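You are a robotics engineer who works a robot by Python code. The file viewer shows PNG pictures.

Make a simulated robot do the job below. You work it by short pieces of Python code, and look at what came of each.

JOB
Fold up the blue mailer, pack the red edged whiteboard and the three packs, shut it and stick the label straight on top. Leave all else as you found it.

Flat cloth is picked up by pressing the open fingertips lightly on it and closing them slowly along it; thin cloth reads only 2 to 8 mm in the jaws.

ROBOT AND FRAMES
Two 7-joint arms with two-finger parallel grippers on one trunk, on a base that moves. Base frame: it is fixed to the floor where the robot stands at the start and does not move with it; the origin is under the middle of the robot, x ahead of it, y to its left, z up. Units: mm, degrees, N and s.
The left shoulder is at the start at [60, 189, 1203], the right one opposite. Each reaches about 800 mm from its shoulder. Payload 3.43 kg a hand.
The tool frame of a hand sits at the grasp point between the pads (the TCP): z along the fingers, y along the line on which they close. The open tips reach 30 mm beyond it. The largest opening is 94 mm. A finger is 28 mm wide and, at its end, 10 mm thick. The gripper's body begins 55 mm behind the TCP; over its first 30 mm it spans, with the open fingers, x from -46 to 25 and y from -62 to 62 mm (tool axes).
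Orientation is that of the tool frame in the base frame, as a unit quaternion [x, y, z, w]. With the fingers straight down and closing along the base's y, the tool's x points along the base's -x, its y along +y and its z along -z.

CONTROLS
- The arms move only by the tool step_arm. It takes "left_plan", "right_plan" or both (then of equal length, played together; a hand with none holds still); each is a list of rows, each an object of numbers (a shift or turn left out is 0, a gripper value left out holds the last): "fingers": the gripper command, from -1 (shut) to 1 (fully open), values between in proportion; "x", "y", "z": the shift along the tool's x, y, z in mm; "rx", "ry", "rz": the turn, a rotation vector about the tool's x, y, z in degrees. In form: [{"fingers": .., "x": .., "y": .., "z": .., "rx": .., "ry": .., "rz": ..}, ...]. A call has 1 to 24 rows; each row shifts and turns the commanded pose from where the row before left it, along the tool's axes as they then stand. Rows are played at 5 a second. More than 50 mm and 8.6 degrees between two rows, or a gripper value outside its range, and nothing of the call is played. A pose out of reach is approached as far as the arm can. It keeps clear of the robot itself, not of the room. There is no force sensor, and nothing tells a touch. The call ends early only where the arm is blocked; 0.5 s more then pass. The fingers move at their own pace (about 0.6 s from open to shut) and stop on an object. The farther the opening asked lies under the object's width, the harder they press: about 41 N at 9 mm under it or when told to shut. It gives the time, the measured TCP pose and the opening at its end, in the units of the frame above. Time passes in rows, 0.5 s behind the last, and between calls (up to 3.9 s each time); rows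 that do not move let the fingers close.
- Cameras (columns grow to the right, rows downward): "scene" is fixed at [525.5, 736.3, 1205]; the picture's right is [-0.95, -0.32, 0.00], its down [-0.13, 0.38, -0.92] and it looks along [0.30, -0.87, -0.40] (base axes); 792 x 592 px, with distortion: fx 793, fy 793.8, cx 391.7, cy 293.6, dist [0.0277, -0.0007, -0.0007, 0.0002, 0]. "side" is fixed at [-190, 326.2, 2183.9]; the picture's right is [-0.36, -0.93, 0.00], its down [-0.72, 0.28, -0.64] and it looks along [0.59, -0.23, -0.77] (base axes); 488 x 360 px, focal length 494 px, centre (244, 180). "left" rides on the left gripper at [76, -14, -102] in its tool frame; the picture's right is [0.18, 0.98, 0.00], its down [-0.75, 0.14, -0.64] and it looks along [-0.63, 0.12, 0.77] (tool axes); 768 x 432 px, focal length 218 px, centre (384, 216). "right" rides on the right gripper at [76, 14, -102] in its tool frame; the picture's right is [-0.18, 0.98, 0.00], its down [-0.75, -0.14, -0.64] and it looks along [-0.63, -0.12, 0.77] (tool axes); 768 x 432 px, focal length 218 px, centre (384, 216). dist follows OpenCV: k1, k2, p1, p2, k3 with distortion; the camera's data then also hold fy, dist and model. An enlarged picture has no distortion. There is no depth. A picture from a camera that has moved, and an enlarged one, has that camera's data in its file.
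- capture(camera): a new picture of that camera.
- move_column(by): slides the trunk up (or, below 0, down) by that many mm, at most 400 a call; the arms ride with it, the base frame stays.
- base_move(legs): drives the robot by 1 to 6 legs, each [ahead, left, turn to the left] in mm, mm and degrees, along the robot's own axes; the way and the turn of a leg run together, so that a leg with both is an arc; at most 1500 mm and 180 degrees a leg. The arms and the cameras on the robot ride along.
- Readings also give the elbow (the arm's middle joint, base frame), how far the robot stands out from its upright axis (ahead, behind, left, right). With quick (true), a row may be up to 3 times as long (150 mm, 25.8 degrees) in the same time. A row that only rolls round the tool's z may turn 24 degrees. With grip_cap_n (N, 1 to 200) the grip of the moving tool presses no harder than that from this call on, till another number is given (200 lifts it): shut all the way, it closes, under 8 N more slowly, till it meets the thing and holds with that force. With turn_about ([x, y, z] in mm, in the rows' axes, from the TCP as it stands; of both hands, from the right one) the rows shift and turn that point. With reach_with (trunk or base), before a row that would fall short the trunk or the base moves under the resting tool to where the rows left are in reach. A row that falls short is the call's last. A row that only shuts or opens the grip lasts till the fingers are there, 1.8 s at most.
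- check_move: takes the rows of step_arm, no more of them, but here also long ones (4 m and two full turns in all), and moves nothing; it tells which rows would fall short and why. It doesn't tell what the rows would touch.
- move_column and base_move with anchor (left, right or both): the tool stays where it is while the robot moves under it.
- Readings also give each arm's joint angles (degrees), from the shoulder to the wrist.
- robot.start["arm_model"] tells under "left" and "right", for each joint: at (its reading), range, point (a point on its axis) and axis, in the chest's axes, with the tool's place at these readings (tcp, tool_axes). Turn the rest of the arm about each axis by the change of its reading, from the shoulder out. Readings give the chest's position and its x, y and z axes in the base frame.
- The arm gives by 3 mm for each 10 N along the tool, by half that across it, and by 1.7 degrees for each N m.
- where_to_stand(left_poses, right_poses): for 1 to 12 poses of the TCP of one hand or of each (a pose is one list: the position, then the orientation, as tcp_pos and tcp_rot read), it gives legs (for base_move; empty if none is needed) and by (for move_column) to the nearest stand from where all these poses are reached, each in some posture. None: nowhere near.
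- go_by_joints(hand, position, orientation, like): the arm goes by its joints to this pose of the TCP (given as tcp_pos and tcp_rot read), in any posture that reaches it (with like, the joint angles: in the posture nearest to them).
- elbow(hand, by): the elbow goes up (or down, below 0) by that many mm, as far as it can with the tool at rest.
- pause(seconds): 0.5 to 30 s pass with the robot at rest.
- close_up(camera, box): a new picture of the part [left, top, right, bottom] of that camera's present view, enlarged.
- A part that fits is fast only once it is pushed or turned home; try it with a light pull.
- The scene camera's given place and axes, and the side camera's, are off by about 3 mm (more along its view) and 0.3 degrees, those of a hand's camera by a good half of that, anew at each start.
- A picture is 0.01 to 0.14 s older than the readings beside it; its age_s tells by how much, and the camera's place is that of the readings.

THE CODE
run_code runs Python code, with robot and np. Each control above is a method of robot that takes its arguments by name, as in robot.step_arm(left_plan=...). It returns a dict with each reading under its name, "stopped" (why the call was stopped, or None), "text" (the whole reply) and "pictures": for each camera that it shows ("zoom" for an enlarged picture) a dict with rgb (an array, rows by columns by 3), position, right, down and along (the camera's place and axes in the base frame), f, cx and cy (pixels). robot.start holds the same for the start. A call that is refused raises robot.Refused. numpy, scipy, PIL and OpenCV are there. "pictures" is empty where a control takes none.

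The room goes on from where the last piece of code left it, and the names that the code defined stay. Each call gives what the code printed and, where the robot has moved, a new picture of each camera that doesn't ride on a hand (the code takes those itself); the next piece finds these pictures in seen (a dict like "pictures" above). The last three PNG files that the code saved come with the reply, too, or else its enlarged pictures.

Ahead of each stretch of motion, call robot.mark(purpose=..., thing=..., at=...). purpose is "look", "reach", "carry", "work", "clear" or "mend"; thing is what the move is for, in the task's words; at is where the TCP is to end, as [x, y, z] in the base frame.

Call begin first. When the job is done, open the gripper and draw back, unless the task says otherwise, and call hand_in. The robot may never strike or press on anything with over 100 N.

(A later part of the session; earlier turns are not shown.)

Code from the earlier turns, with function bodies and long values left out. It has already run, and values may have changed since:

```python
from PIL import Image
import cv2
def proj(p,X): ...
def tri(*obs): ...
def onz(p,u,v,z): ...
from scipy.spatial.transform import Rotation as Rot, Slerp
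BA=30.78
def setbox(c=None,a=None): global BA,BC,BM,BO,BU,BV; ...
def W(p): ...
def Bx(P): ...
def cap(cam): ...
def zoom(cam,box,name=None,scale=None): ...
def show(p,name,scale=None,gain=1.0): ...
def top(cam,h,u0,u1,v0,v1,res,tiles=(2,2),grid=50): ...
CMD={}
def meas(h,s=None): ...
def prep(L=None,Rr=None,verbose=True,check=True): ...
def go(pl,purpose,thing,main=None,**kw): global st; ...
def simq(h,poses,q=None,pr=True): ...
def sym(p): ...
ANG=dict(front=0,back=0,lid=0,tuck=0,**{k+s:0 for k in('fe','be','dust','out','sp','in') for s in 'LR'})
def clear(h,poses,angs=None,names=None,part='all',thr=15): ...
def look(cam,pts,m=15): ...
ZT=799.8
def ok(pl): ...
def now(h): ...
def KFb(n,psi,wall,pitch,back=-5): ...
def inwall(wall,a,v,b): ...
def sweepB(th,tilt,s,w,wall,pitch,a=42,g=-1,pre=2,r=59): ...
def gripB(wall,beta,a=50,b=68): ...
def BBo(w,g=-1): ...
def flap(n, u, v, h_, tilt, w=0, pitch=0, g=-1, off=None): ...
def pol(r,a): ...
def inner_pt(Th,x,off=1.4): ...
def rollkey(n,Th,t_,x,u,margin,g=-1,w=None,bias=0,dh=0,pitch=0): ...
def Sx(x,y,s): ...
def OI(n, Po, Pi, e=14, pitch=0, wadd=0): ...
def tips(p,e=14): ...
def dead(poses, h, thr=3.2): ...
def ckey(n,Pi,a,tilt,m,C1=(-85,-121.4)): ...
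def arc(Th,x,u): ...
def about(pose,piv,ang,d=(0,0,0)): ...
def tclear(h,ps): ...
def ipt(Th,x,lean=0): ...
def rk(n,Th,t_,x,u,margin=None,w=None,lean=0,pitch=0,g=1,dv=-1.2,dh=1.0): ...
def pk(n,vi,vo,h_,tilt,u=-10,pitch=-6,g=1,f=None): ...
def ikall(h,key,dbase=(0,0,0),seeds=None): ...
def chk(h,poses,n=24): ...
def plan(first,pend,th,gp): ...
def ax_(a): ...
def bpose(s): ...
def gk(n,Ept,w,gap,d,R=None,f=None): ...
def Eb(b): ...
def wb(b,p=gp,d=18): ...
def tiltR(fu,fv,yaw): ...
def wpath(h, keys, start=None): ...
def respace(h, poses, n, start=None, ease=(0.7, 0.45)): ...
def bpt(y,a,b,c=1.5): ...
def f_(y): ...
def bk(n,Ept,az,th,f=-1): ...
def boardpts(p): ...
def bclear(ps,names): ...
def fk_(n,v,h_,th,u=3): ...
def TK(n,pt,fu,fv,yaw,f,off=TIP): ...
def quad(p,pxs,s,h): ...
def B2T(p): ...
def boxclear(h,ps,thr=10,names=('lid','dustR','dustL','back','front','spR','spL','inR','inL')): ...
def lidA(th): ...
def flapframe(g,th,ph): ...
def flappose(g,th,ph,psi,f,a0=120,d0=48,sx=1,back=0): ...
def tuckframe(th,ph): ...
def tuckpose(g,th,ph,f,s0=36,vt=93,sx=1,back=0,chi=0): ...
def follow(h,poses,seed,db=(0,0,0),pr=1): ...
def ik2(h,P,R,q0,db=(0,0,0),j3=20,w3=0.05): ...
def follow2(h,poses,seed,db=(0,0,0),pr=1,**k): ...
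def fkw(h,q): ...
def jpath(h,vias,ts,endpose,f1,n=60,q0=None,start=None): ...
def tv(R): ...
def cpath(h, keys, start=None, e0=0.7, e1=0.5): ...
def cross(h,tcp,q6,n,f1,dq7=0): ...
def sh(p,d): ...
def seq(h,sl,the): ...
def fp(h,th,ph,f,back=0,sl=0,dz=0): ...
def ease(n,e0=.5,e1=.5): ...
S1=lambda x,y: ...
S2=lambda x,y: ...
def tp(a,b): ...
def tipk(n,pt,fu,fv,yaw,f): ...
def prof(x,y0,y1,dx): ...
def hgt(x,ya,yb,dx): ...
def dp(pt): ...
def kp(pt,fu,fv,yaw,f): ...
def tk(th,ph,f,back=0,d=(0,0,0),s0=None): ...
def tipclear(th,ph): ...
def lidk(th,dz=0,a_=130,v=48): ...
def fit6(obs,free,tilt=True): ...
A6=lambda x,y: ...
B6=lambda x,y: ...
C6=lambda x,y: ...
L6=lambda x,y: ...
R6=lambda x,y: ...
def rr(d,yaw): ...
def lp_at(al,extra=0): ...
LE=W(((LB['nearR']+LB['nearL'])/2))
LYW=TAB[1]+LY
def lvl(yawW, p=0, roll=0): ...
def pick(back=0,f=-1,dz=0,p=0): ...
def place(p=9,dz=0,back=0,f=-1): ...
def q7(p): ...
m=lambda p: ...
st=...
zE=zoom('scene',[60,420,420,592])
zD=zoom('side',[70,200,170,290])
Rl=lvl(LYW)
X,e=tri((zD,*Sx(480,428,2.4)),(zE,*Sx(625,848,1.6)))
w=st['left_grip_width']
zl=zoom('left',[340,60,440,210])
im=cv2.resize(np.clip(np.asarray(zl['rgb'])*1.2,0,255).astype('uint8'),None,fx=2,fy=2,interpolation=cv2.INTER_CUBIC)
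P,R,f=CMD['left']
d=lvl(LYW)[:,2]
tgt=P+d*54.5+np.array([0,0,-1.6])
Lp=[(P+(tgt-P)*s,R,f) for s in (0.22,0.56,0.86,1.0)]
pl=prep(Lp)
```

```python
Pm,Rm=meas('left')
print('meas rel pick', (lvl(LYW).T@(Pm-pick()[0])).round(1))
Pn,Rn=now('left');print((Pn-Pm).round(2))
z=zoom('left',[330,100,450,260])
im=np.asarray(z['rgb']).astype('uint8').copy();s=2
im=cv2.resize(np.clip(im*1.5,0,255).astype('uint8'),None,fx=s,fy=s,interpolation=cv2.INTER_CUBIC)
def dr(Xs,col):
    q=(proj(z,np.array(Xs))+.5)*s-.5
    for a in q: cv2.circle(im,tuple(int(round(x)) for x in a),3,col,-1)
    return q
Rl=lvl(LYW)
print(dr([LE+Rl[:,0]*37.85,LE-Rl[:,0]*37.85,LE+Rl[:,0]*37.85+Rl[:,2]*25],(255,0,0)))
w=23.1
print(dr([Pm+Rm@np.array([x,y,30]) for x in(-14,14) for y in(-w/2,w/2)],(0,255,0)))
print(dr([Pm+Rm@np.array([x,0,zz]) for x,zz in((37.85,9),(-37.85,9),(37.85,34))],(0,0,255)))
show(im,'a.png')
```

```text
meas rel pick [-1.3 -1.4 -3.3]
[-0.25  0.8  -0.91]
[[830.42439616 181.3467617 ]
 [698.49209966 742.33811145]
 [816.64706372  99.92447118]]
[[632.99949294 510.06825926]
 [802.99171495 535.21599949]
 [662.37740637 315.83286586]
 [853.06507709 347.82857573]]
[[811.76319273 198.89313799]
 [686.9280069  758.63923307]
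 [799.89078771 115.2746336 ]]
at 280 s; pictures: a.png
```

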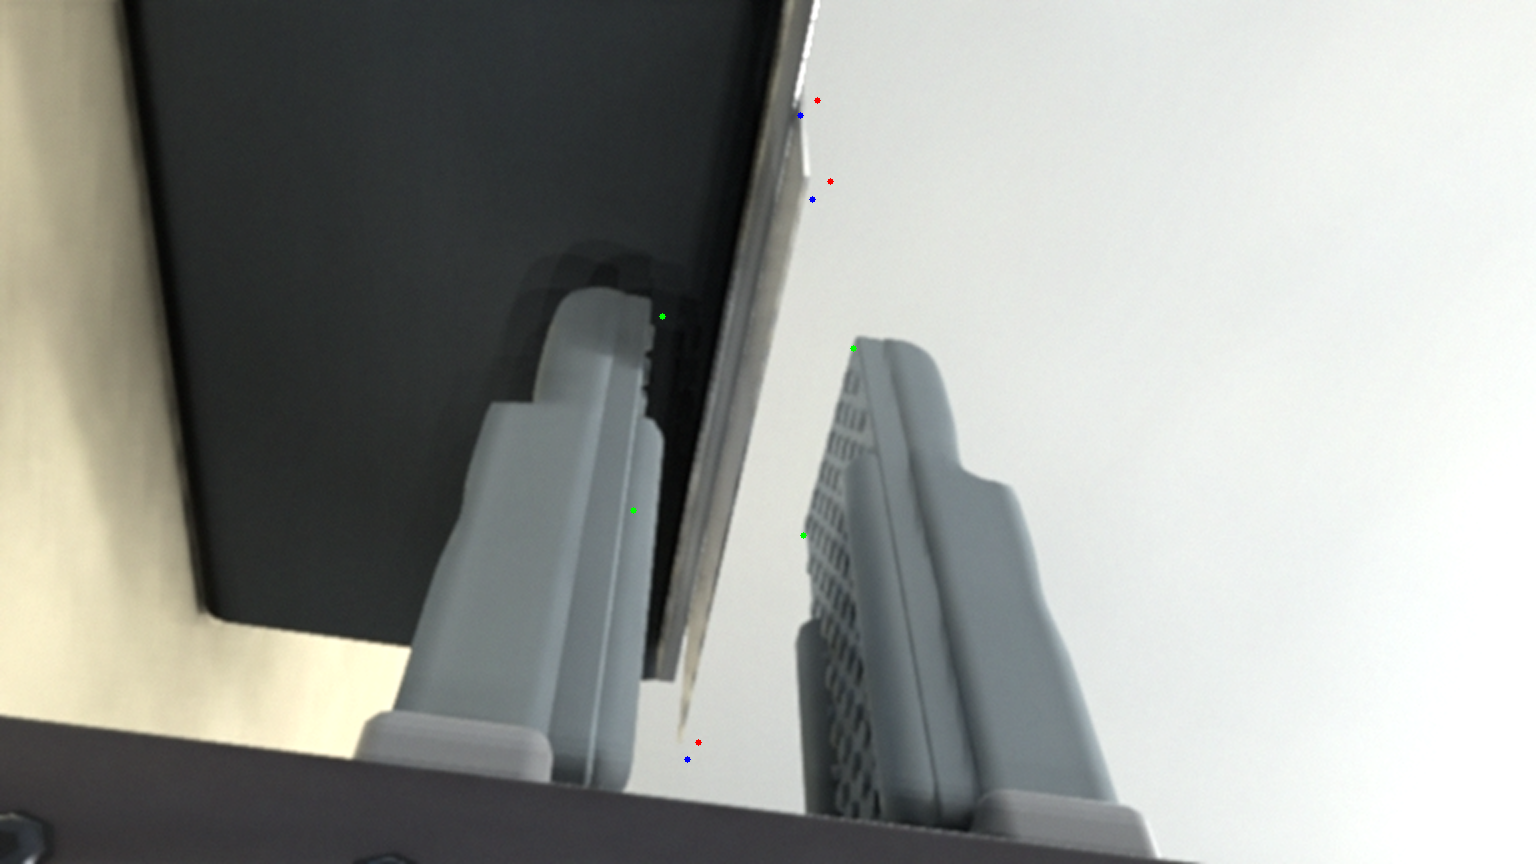

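```python
P,R,f=CMD['left'];d=lvl(LYW)[:,2]
side0=zoom('side',[70,200,170,290])
pl={'left':[(P,R,-1.0)]}
go(pl,'reach','label')
show(zoom('scene',[60,420,420,592]),'a.png')
show(zoom('left',[280,60,480,260]),'b.png')
if st['left_grip_width']<3:
    Lp=[(P-d*a+np.array([0,0,b]),R,-1.0) for a,b in ((3,1),(10,3),(20,7),(30,12))]
    pl=prep(Lp)
    if ok(pl): go(pl,'carry','label')
    show(zoom('scene',[60,420,420,592]),'a.png')
    show(zoom('left',[280,60,480,260]),'b.png')
    show(zoom('side',[70,200,170,290]),'c.png')
```

```text
left box [234.7 381.2  76.4] meas-cmd [-0.4  0.9  1.2] [ 0.2 -0.   0. ] grip 0.0 q [ 30. 101.  14.  24. -44. -58. -63.]
right box [ 39.7 -91.4 133. ] meas-cmd [3.1 1.2 4.2] [-0.  -0.1 -0.3] grip 7.6 q [   2.   39.   63.   29. -133.  -58. -127.]
rows 4 hand gap min 428 at 3
left max step 11.2 mm 0.0 deg lowest body h 26
every row is in reach
left box [203.1 387.7  87.8] meas-cmd [-2.6  1.4  0.6] [ 0.2  0.1 -0. ] grip 0.1 q [ 33.  87.  27.  34. -43. -65. -68.]
right box [ 39.8 -91.5 133. ] meas-cmd [3.2 1.1 4.2] [-0.  -0.1 -0.3] grip 7.6 q [   2.   39.   62.   29. -133.  -58. -127.]
at 282 s; pictures: scene, side, a.png, b.png, c.png
```

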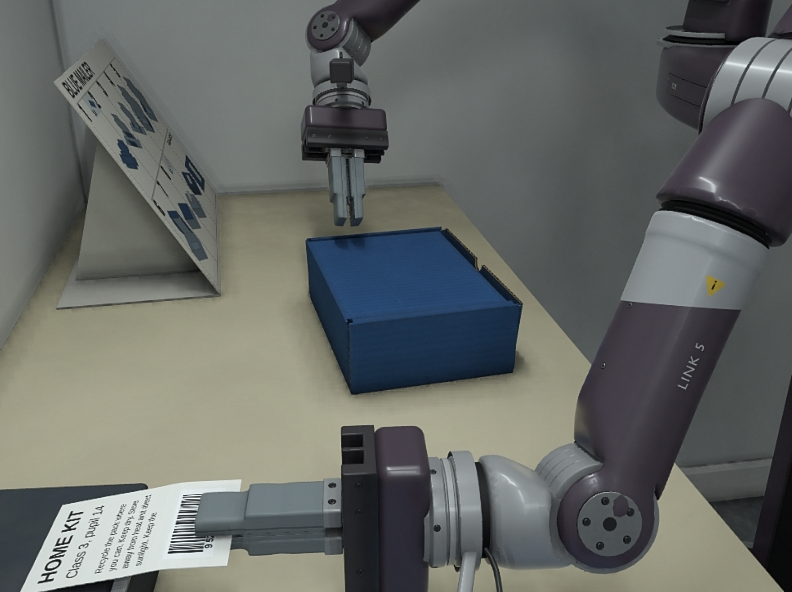

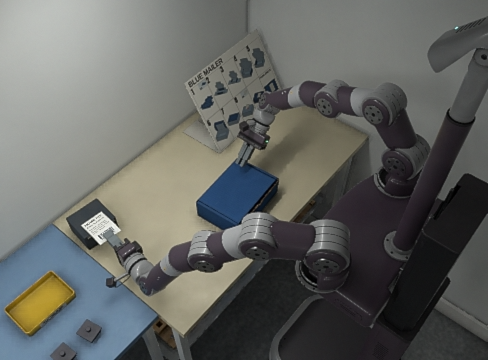

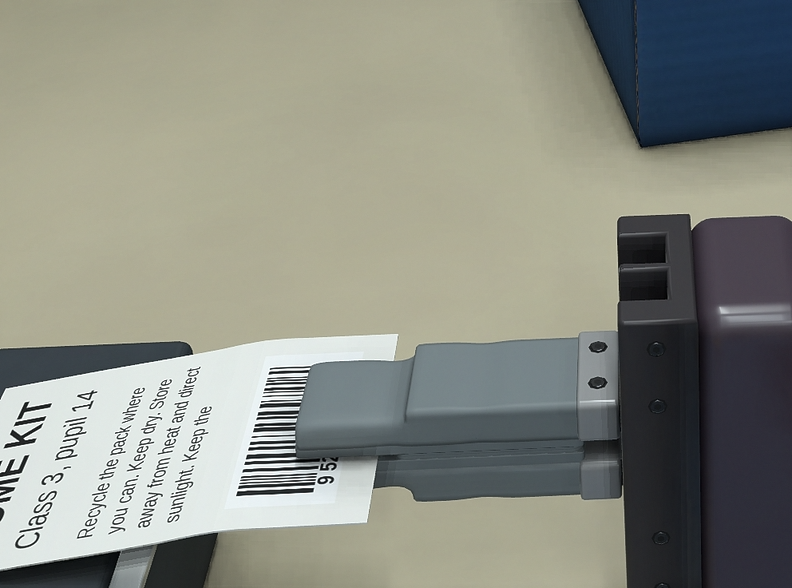

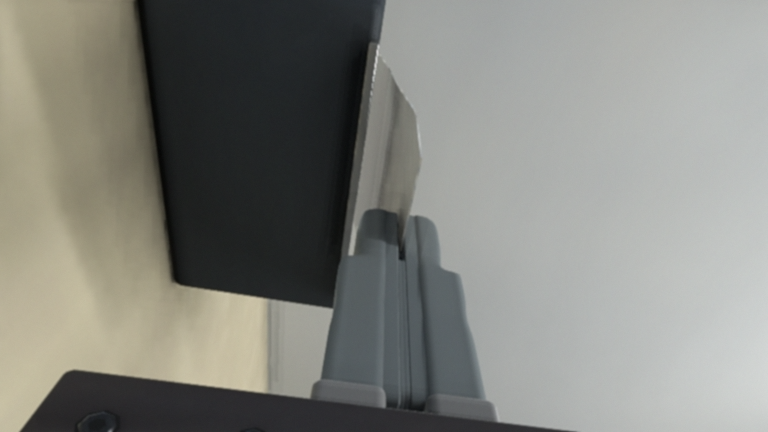

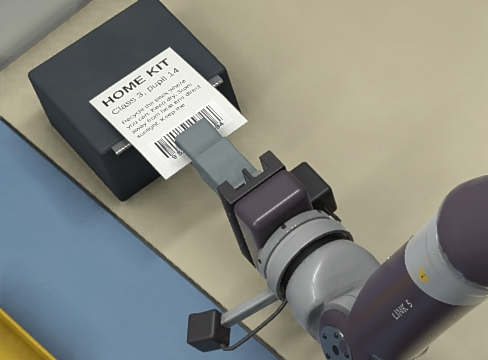

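```python
P,R,f=CMD['left']
p1=(W((178,372,120)),lvl(LYW+1,0),-1.0)
p2=(W((120,300,150)),lvl(LYW+4,0),-1.0)
Lp=cpath('left',[(2,p1),(3,p2)],e0=.7,e1=.5)
for p in Lp: print(Bx(p[0]).round(1))
pl=prep(Lp)
if ok(pl): go(pl,'carry','label')
Pm,Rm=meas('left')
pts=[Bx(Pm+Rm@np.array([x,y,z])) for x in(-45,45) for y in(-70,15) for z in(-10,130)]
zs=look('scene',pts,5);show(zs,'a.png',1.6)
zl=cap('left');show(zl,'b.png',1.6)
zd=look('side',pts,3);show(zd,'c.png',2)
```

```text
[193.4 380.6 103.3]
[178. 372. 120.]
[158.  351.3 132.3]
[135.8 321.6 142.8]
[120. 300. 150.]
rows 5 hand gap min 328 at 4
left max step 38.5 mm 1.2 deg lowest body h 53
every row is in reach
left box [117.8 300.6 150.1] meas-cmd [-2.2  0.6  0.1] [0.2 0.1 0. ] grip 0.0 q [ 24.  50.  56.  64. -26. -82. -86.]
right box [ 39.8 -91.5 133.1] meas-cmd [3.2 1.1 4.3] [-0.  -0.1 -0.3] grip 7.6 q [   2.   39.   62.   29. -133.  -58. -127.]
at 284 s; pictures: scene, side, a.png, b.png, c.png
```

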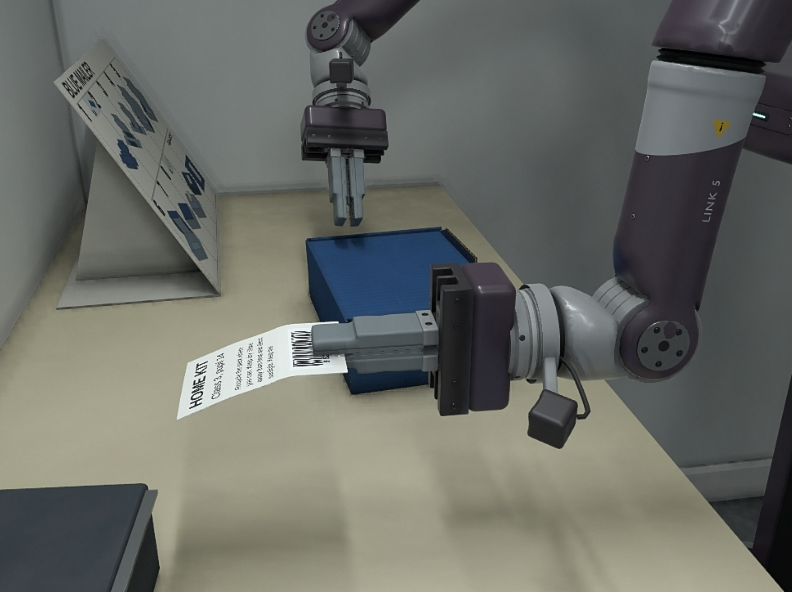

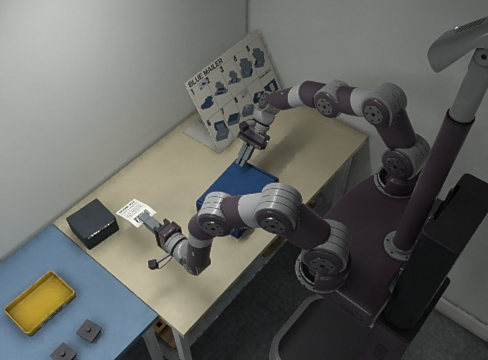

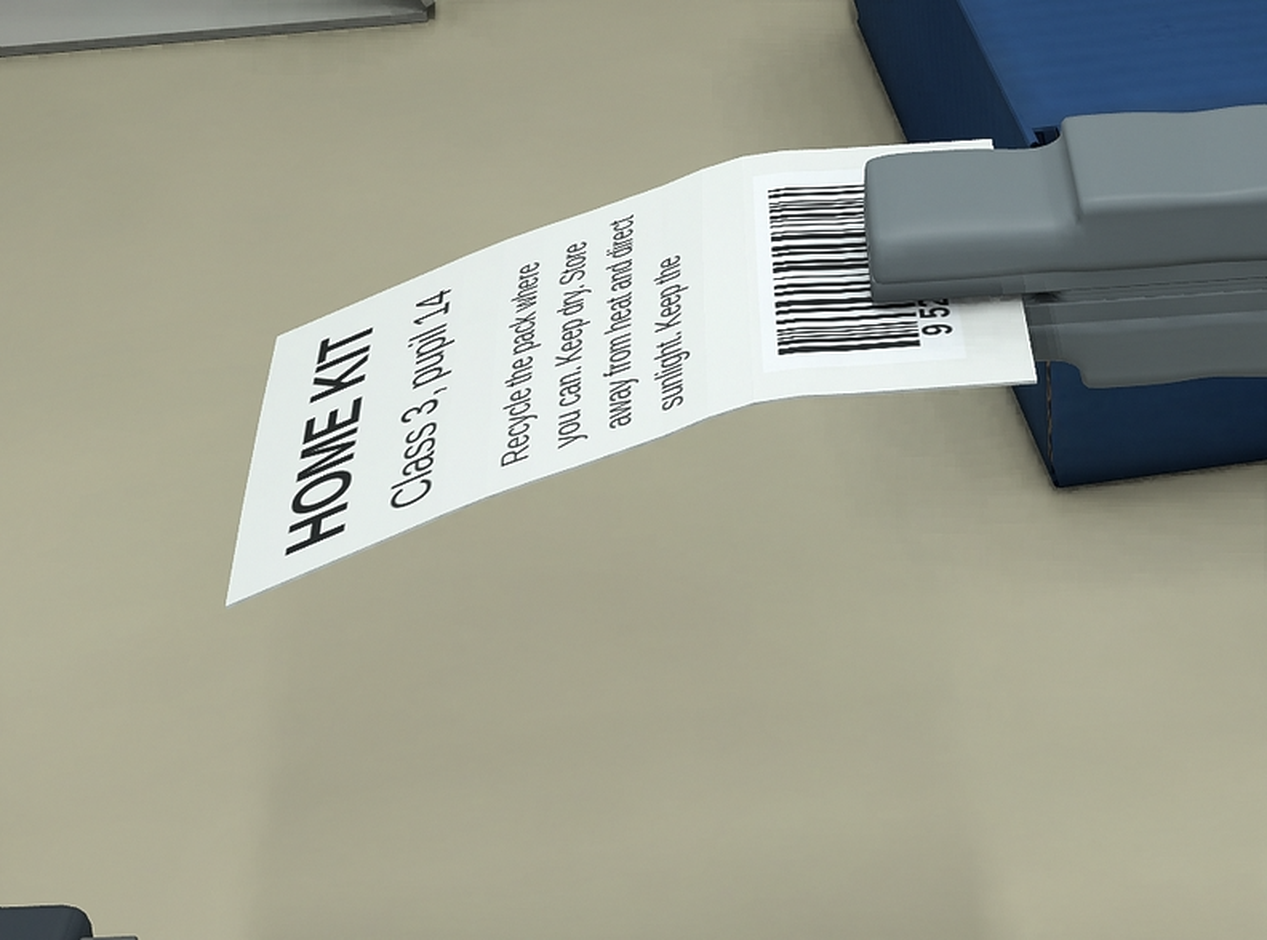

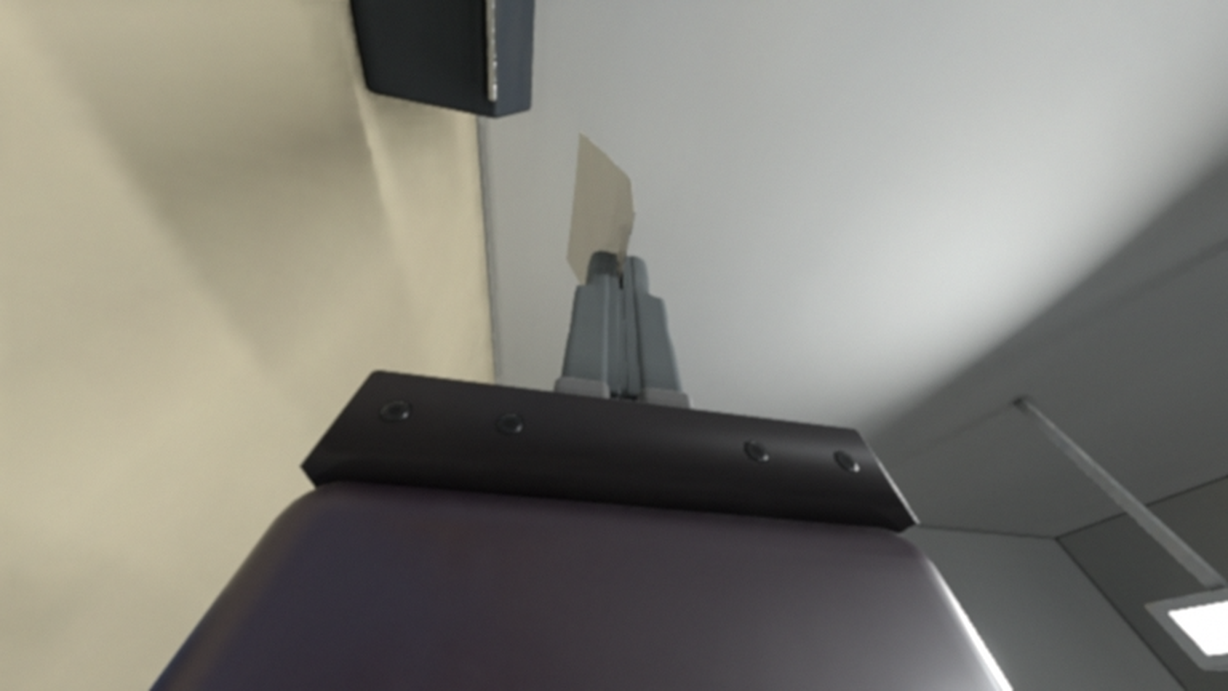

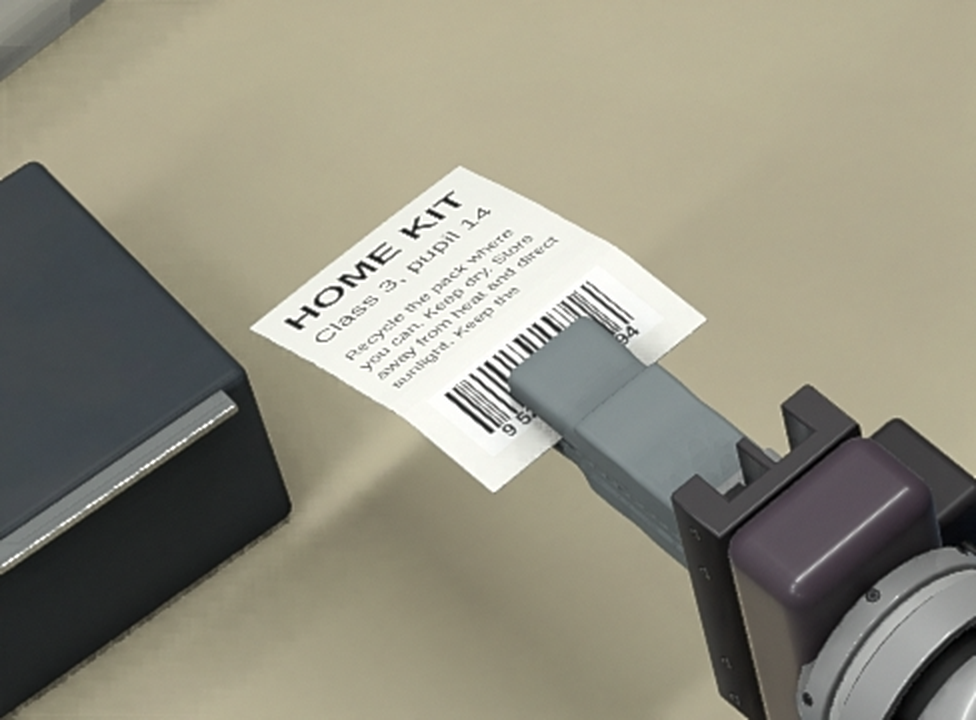

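```python
from scipy.optimize import least_squares
LL,LWd=114.8,75.7
def labpts(x,L_=None,W_=None):
    # x: x0,y0,z0,yaw,a1,a2 in tool frame -> 4 stations x (left,right)
    L_=L_ or LL;W_=W_ or LWd
    s=L_/3;c=[np.zeros(3)]
    for a in (0,x[4],x[5]):
        c.append(c[-1]+s*np.array([0,-np.sin(np.radians(a)),np.cos(np.radians(a))]))
    Ry=Rot.from_euler('y',x[3],degrees=True).as_matrix()
    return np.array([[Ry@(k+np.array([sg*W_/2,0,0]))+x[:3] for sg in(1,-1)] for k in c])
Pm,Rm=meas('left')
obs_s={(0,0):(1036,382),(0,1):(991,139),(3,0):(226,605),(3,1):(277,336),(1,0):(757,401),(1,1):(750,154)}
obs_d={(0,0):(495,492),(0,1):(706,321),(3,0):(250,328),(3,1):(460,166)}
for k in obs_d:
    X,e=tri((zs,*Sx(*obs_s[k],1.6)),(zd,*Sx(*obs_d[k],2)));print(k,(Rm.T@(X-Pm)).round(1),e)
def res(x):
    Q=labpts(x[:6],x[6],x[7])@Rm.T+Pm;r=[]
    for k,v in obs_s.items(): r+=list((proj(zs,Q[k])-Sx(*v,1.6))*(0.3 if k[0]==1 else 1)/4)
    for k,v in obs_d.items(): r+=list((proj(zd,Q[k]+x[8:11])-Sx(*v,2))/2)
    return np.r_[r,x[8:11]*.3,(x[6]-LL)*.3,(x[7]-LWd)*.3]
s=least_squares(res,[0,0,9,0,18,22,LL,LWd,0,0,0]);print(s.x.round(1),np.round(s.fun,1))
LAB=s.x[:6].copy();print(labpts(LAB).round(1))
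# finger tip top corners for reference
for nm,px in (('tipL',(872,283)),('tipR',(864,160))):
    print(nm,(Rm.T@(onz(zs,*Sx(*px,1.6),Pm[2]+8)-Pm)).round(1))
```

```text
(0, 0) [38.   0.5  8.8] [0.6, 0.6]
(0, 1) [-37.2   1.    9.3] [0.3, 0.3]
(3, 0) [ 39.2 -24.4 118. ] [0.5, 0.5]
(3, 1) [-36.9 -24.7 118.7] [0.3, 0.3]
[  0.6   0.5   8.7   0.5  13.9  25.  114.   75.7   0.7  -0.    0.4] [ 0.  -0.2  0.1  0.2 -0.1 -0.   0.1  0.  -0.2  0.  -0.4  0.1 -0.1  0.2  0.2 -0.2  0.1 -0.  -0.2  0.   0.2 -0.   0.1 -0.2 -0. ]
[[[ 38.5   0.5   8.4]
  [-37.2   0.5   9. ]]

 [[ 38.8   0.5  46.7]
  [-36.9   0.5  47.3]]

 [[ 39.1  -8.7  83.8]
  [-36.6  -8.7  84.4]]

 [[ 39.4 -24.8 118.5]
  [-36.3 -24.8 119.1]]]
tipL [21.4  8.  29.4]
tipR [-17.3   8.1  28.9]
at 284 s; pictures: none, as the robot has not moved
```

```python
print(BA)
HL=77.8;UF=3+57.4;SG=114.6/3
def lay(p,hh,far=UF,v=0.0,f=-1.0,yaw=0.0,reach=None):
    # hinge 1 at height hh over the lid; the two free panels reach to the far edge
    R=lvl(BA-0.5+yaw,p)
    if reach is None: reach=np.sqrt((2*SG)**2-hh**2)
    H1=W((far-reach,v,HL+hh))
    return (H1-R@np.array([0.9,0.5,8.7+SG]),R,f)
hov=lay(0,25+13,reach=71.6)
for nm,q in (('hov',hov),('touch',lay(0,25,reach=71.6)),('mid',lay(10,14)),('down',lay(20,6))):
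    lo=[Bx(q[0]+q[1]@np.array([0,y,z]))[[0,2]].round(1) for y,z in((-10,30),(-15,0),(-17,-40),(-62,-55))]
    print(nm,Bx(q[0]).round(1),lo)
k1=(W((10,205,152)),lvl(BA-4,0),-1.0);k2=(W((-50,90,142)),lvl(BA-1,0),-1.0)
Lp=cpath('left',[(4,k1),(3,k2),(4,hov)],e0=.6,e1=.4)
for p in Lp: print(Bx(p[0]).round(1))
pl=prep(Lp)
print(clear('left',Lp,ANG))
chk('left',Lp+[lay(0,25,reach=71.6),lay(7,17),lay(14,11),lay(20,6)])
```

```text
34.13327714067097
hov [-58.1  -0.5 115.3] [array([-28.1, 105.3]), array([-58.1, 100.3]), array([-98.1,  98.3]), array([-113.1,   53.3])]
touch [-58.1  -0.5 102.3] [array([-28.1,  92.3]), array([-58.1,  87.3]), array([-98.1,  85.3]), array([-113.1,   40.3])]
mid [-61.   -0.5  99.5] [array([-33.2,  84.4]), array([-63.6,  84.7]), array([-103.3,   89.7]), array([-125.9,   47.9])]
down [-60.   -0.5  99.4] [array([-35.2,  79.7]), array([-65.1,  85.3]), array([-103.4,   97.1]), array([-132.9,   59.9])]
[ 97.8 282.7 150.5]
[ 68.2 260.2 151.1]
[ 37.  233.9 151.7]
[ 10. 205. 152.]
[-14.9 168.4 150.4]
[-37.9 126.  146.5]
[-50.  90. 142.]
[-53.3  61.4 135.9]
[-55.6  34.9 127.8]
[-57.1  13.3 120.2]
[-58.1  -0.5 115.3]
rows 11 hand gap min 73 at 10
left max step 48.3 mm 1.2 deg lowest body h 65
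every row is in reach
None
every row is in reach
at 284 s; pictures: scene, side
```

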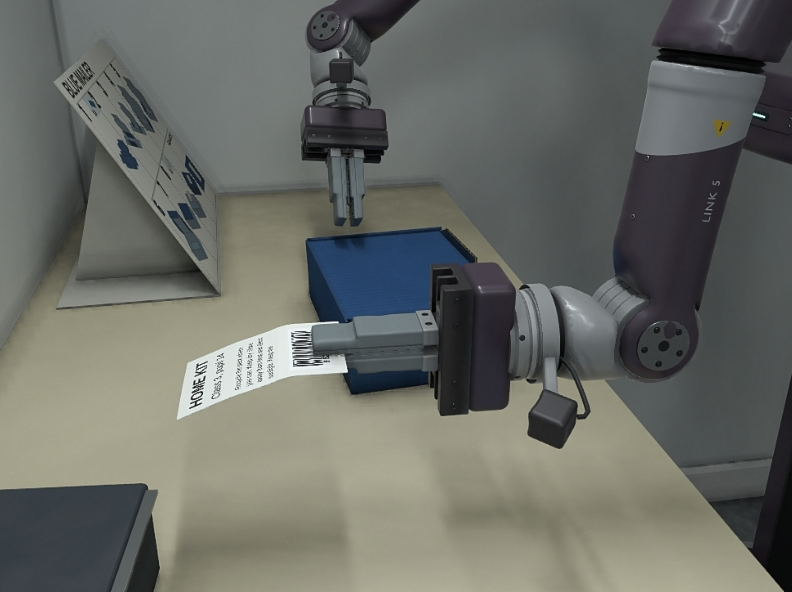

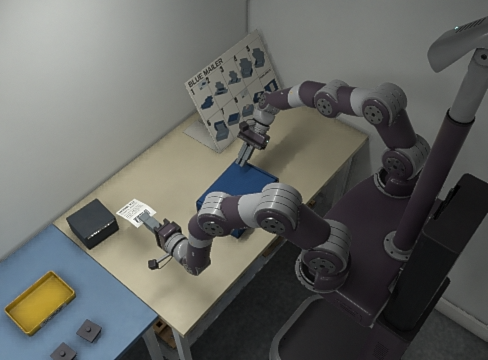

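```python
hov=lay(0,25+14,reach=71.6)
Lp=cpath('left',[(4,k1),(3,k2),(4,hov)],e0=.6,e1=.4)
pl=prep(Lp,verbose=False)
if ok(pl): go(pl,'carry','label')
zs=zoom('scene',[290,170,540,400]);show(zs,'a.png',1.6)
zr=cap('right');show(zr,'b.png',1.6)
zd=zoom('side',[185,150,295,245]);show(zd,'c.png',2)
```

```text
left box [-59.2   0.5 115.5] meas-cmd [-1.   1.  -0.8] [ 0.3 -0.2 -0. ] grip 0.1 q [-50.  51.  66.  68.  55. -93. -87.]
right box [ 38.9 -92.3 132.7] meas-cmd [2.3 0.3 3.9] [ 0.1  0.  -0.3] grip 7.6 q [   2.   39.   62.   29. -133.  -58. -127.]
at 287 s; pictures: scene, side, a.png, b.png, c.png
```

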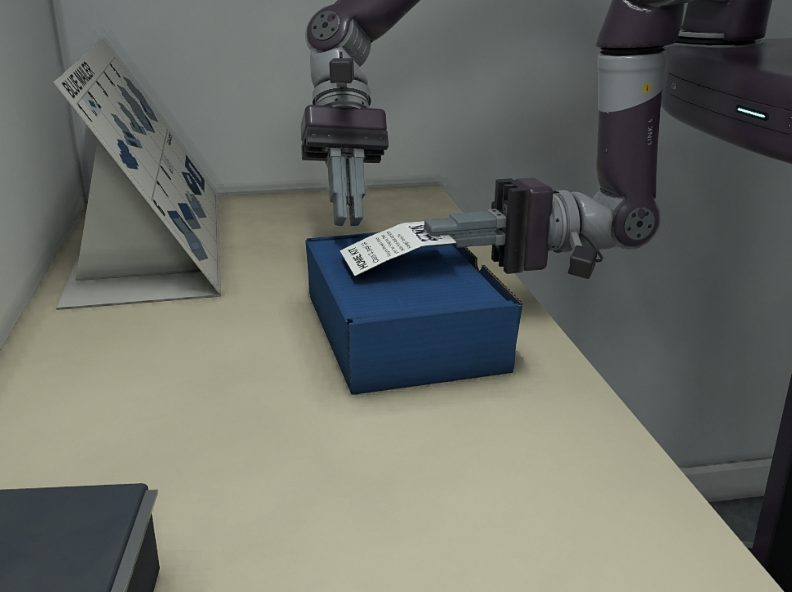

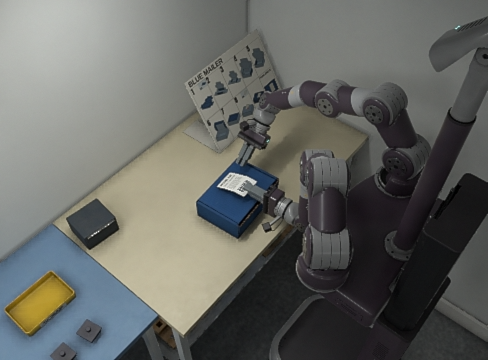

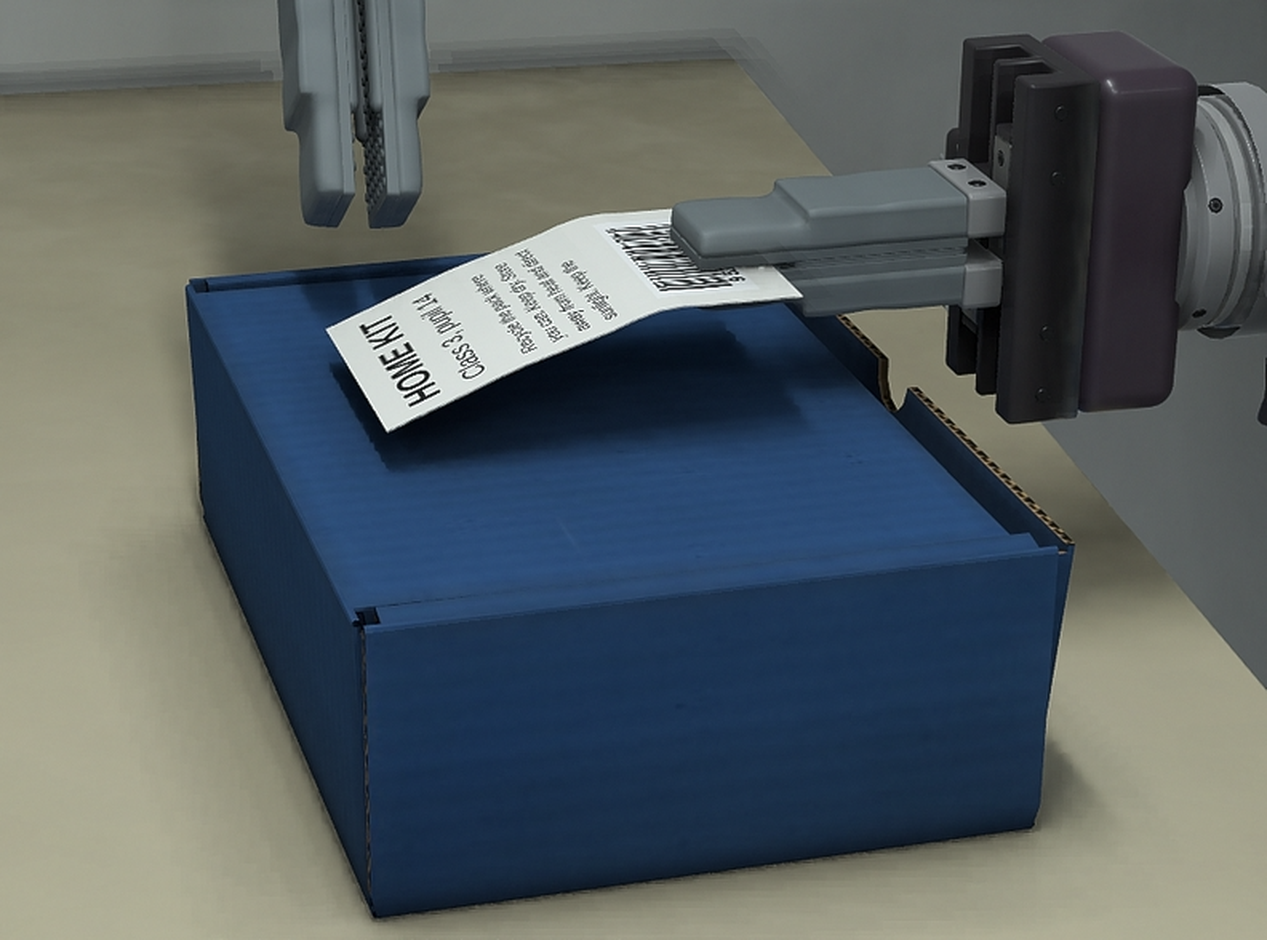

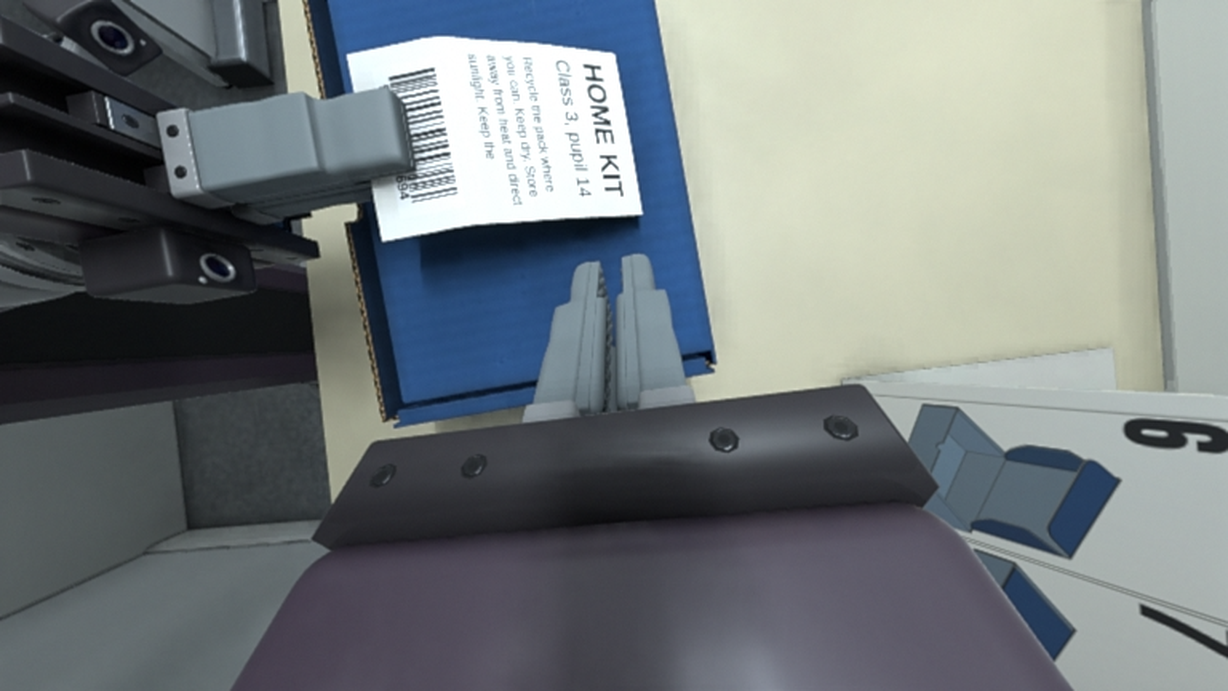

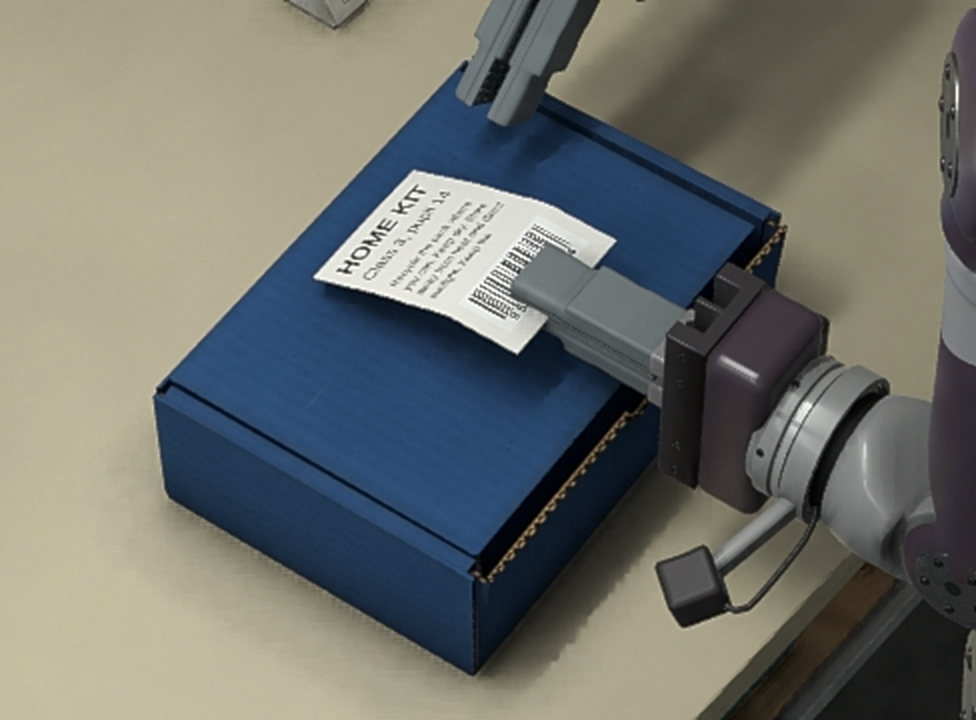

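```python
o={'farL':((387,432),(314,279),(615,53)),'farR':((326,330),(414,170),(642,215)),'nearL':((802,298),(517,353),(347,54)),'nearR':(None,(616,237),(383,242))}
for k,(a,b,c) in o.items():
    ob=[(zd,*Sx(*b,2))]+([(zs,*Sx(*a,1.6))] if a else [])
    if a:
        X,e=tri(*ob);print(k,Bx(X).round(1),e)
    X,e=tri(*ob,(zr,*Sx(*c,1.6)));print(k,'3cam',Bx(X).round(1),e)
# lid corners
for k,a,b in (('backL',(356,612),(166,380)),('frontL',(1030,535),(482,558)),('backR',(205,291),None),('frontR',None,(755,228))):
    if a and b:
        X,e=tri((zd,*Sx(*b,2)),(zs,*Sx(*a,1.6)));print(k,Bx(X).round(1),e)
    if a: print(k,'scene',Bx(onz(zs,*Sx(*a,1.6),ZT+77.6)).round(1))
    if b: print(k,'side',Bx(onz(zd,*Sx(*b,2),ZT+77.6)).round(1))
for k,c in (('backR',(713,350)),('frontR',(401,400)),('back top',(657,0))):
    print(k,'right',Bx(onz(zr,*Sx(*c,1.6),ZT+77.6)).round(1))
show(top('side',77.6,-110,110,-140,140,0.3),'a.png')
show(top('scene',77.6,-110,110,-140,140,0.3),'b.png',gain=1.3)
```

```text
farL [60.2 37.5 89.8] [0.0, 0.0]
farL 3cam [60.6 37.3 89.6] [0.3, 0.5, 0.8]
farR [ 60.3 -39.2  89.5] [0.4, 0.4]
farR 3cam [ 60.4 -39.7  89.1] [0.4, 0.6, 0.3]
nearL [-48.8  37.3 115.2] [0.5, 0.5]
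nearL 3cam [-48.9  37.4 115.4] [0.5, 0.5, 0.1]
nearR 3cam [-48.4 -40.1 116. ] [0.2, 0.2]
backL [ 85.2 113.1  78.4] [0.7, 0.7]
backL scene [ 84.6 112.5  77.6]
backL side [ 86.2 112.1  77.6]
frontL [-82.1 111.9  77.5] [0.8, 0.8]
frontL scene [-82.  113.4  77.6]
frontL side [-81.5 111.3  77.6]
backR scene [  81.5 -110.    77.6]
frontR side [ -80.6 -106.7   77.6]
backR right [  85.7 -110.5   77.6]
frontR right [ -79.  -107.7   77.6]
back top right [88.3 68.5 77.6]
at 287 s; pictures: a.png, b.png
```

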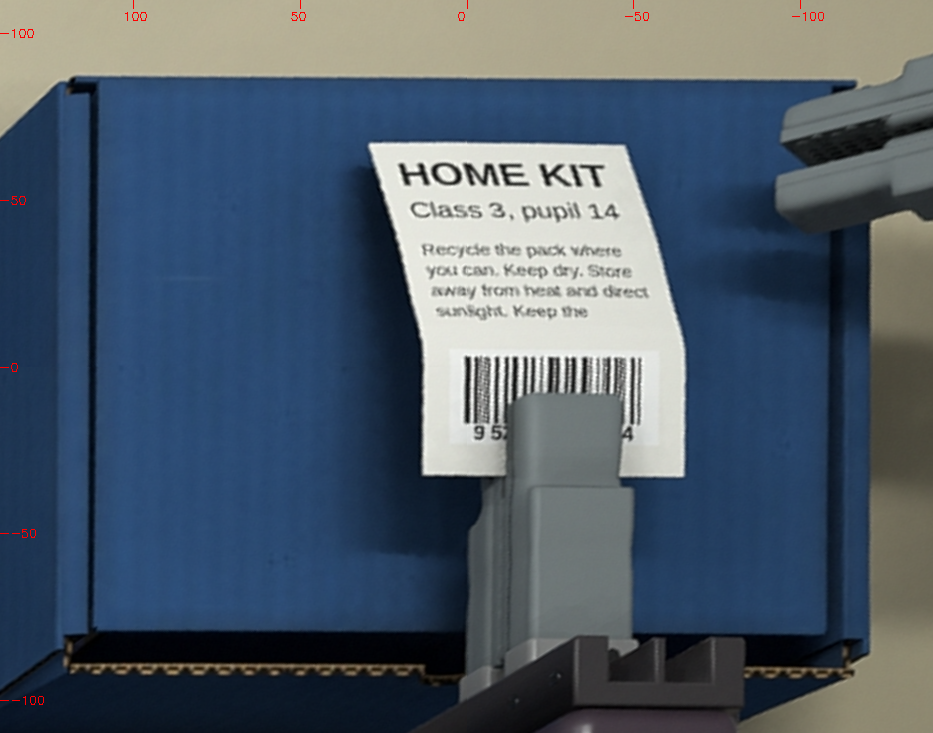

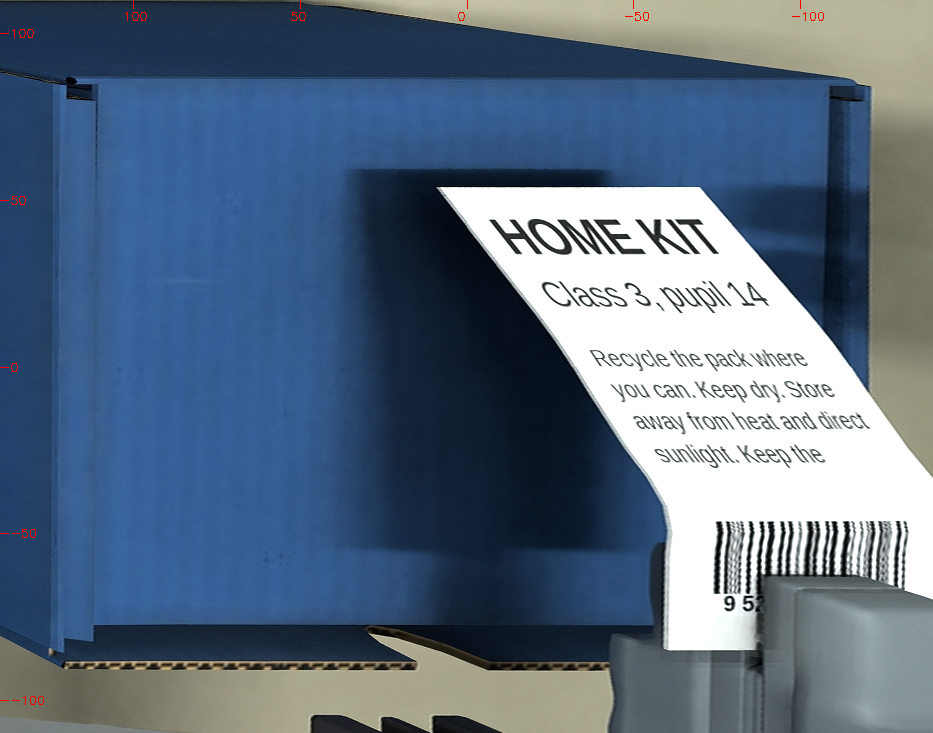

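```python
P,R,f=CMD['right'];CMD['right']=(P+BM@np.array([2.5,0.8,4.2]),R,f)
HL=78.6;VC=2.4
Lp=[lay(0,32.5,v=1.6,reach=71.6),lay(0.5,25,v=VC,reach=71.8),lay(5,18.5,v=VC,reach=74.0),lay(11,13,v=VC,reach=75.2),lay(17,8.5,v=VC,reach=75.8),lay(20,6.3,v=VC,reach=76.0)]
def rpress(u,v,h,fu=0,fv=38,yaw=-90,f=-1.0):
    R=BM@tiltR(fu,fv,yaw);return (W((u,v,h))-R@np.array([-14,0,30.]),R,f)
print(tips(CMD['right']),tips(rpress(45,1.5,88)))
Rp=cpath('right',[(3,rpress(45,-48,100,fu=3)),(3,rpress(45,1.5,86))],e0=.5,e1=.4)
for a,b in zip(Lp,Rp): print(Bx(a[0]).round(1),Bx(a[0]+a[1]@np.array([0,-10,30])).round(1),Bx(b[0]+b[1]@np.array([-14,0,30])).round(1),round(b[2],2))
Rp=[(p[0],p[1],-1.0) for p in Rp]
pl=prep(Lp,Rp)
clear('left',Lp,ANG,thr=5)
_=simq('left',Lp)
```

```text
(array([ 38.7, -84.2, 100.5]), array([ 46.3, -84.4, 101.3]), 7.6) (array([45. ,  1.5, 88. ]), array([45. ,  1.5, 88. ]), 0.0)
[-58.1   1.1 110.6] [-28.1   0.8 100.6] [ 43.3 -75.3 100.7] -0.89
[-58.3   1.9 103.5] [-28.4   1.6  93.2] [ 44.3 -62.3 100.4] -0.96
[-60.4   1.9 100.7] [-31.4   1.7  88.1] [ 45. -48. 100.] -1.0
[-60.9   1.9 100.1] [-33.4   1.7  84.5] [ 45.1 -30.4  96.6] -1.0
[-60.4   1.9 100.3] [-34.6   1.7  82. ] [ 45.1 -11.2  90.3] -1.0
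[-59.8   1.9 100.5] [-35.1   1.7  80.8] [45.   1.5 86. ] -1.0
rows 6 hand gap min 58 at 5
left max step 7.1 mm 6.0 deg lowest body h 54
right max step 20.2 mm 1.1 deg lowest body h 137
every row is in reach
4 tip [-32.   2.  92.] {'lid': 4.9}
5 tip [-32.   2.  90.] {'lid': 3.8}
[-58.   1. 111.] [-49.  52.  66.  67.  55. -92. -87.] 0.0
[-58.   2. 104.] [-49.  53.  65.  66.  55. -92. -86.] 0.0
[-60.   2. 101.] [-49.  50.  66.  69.  54. -88. -86.] 0.0
[-61.   2. 100.] [-49.  45.  65.  73.  54. -81. -87.] 0.0
[-60.   2. 100.] [-48.  41.  65.  77.  53. -75. -88.] 0.0
[-60.   2. 100.] [-47.  39.  64.  79.  52. -71. -88.] 0.0
at 287 s; pictures: scene, side
```

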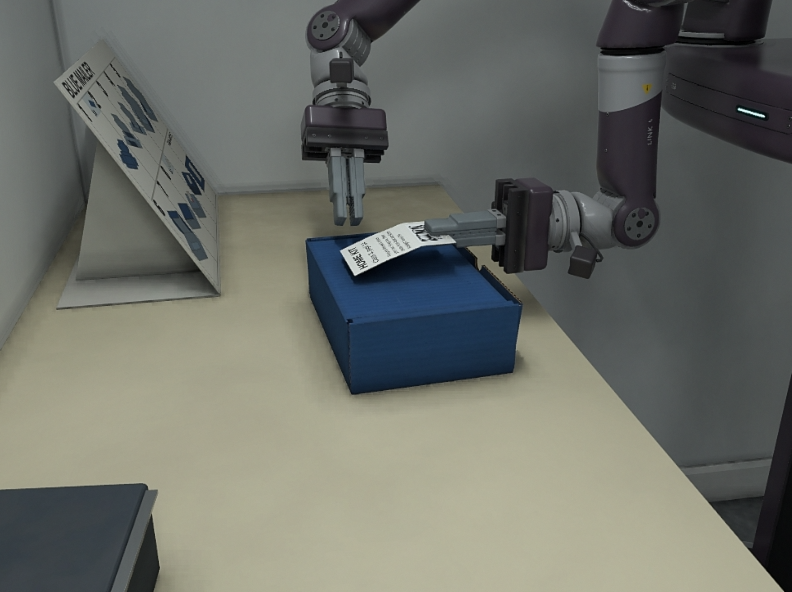

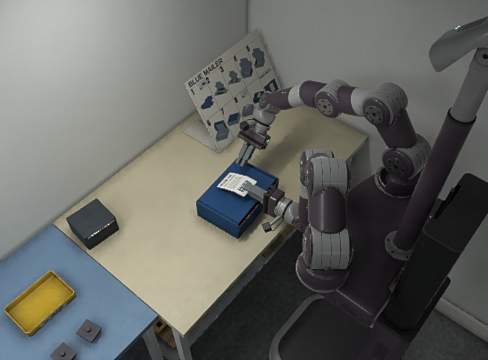

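```python
if ok(pl): go(pl,'carry','label',main='left')
zs=zoom('scene',[290,170,540,400]);show(zs,'a.png',1.6)
show(top('side',77.6,-110,110,-140,140,0.3),'b.png')
show(top('right',77.6,-110,110,-140,140,0.3),'c.png')
```

```text
left box [-60.6   4.4  99.2] meas-cmd [-0.8  2.5 -1.3] [ 0.  -0.2  0.1] grip 0.1 q [-47.  38.  67.  77.  53. -71. -89.]
right box [ 45.2  -6.5 117.8] meas-cmd [ 0.2 -0.5 -0.5] [-0.1 -0.1 -0.5] grip 0.2 q [  -9.   49.   54.   27. -134.  -58. -115.]
at 289 s; pictures: scene, side, a.png, b.png, c.png
```

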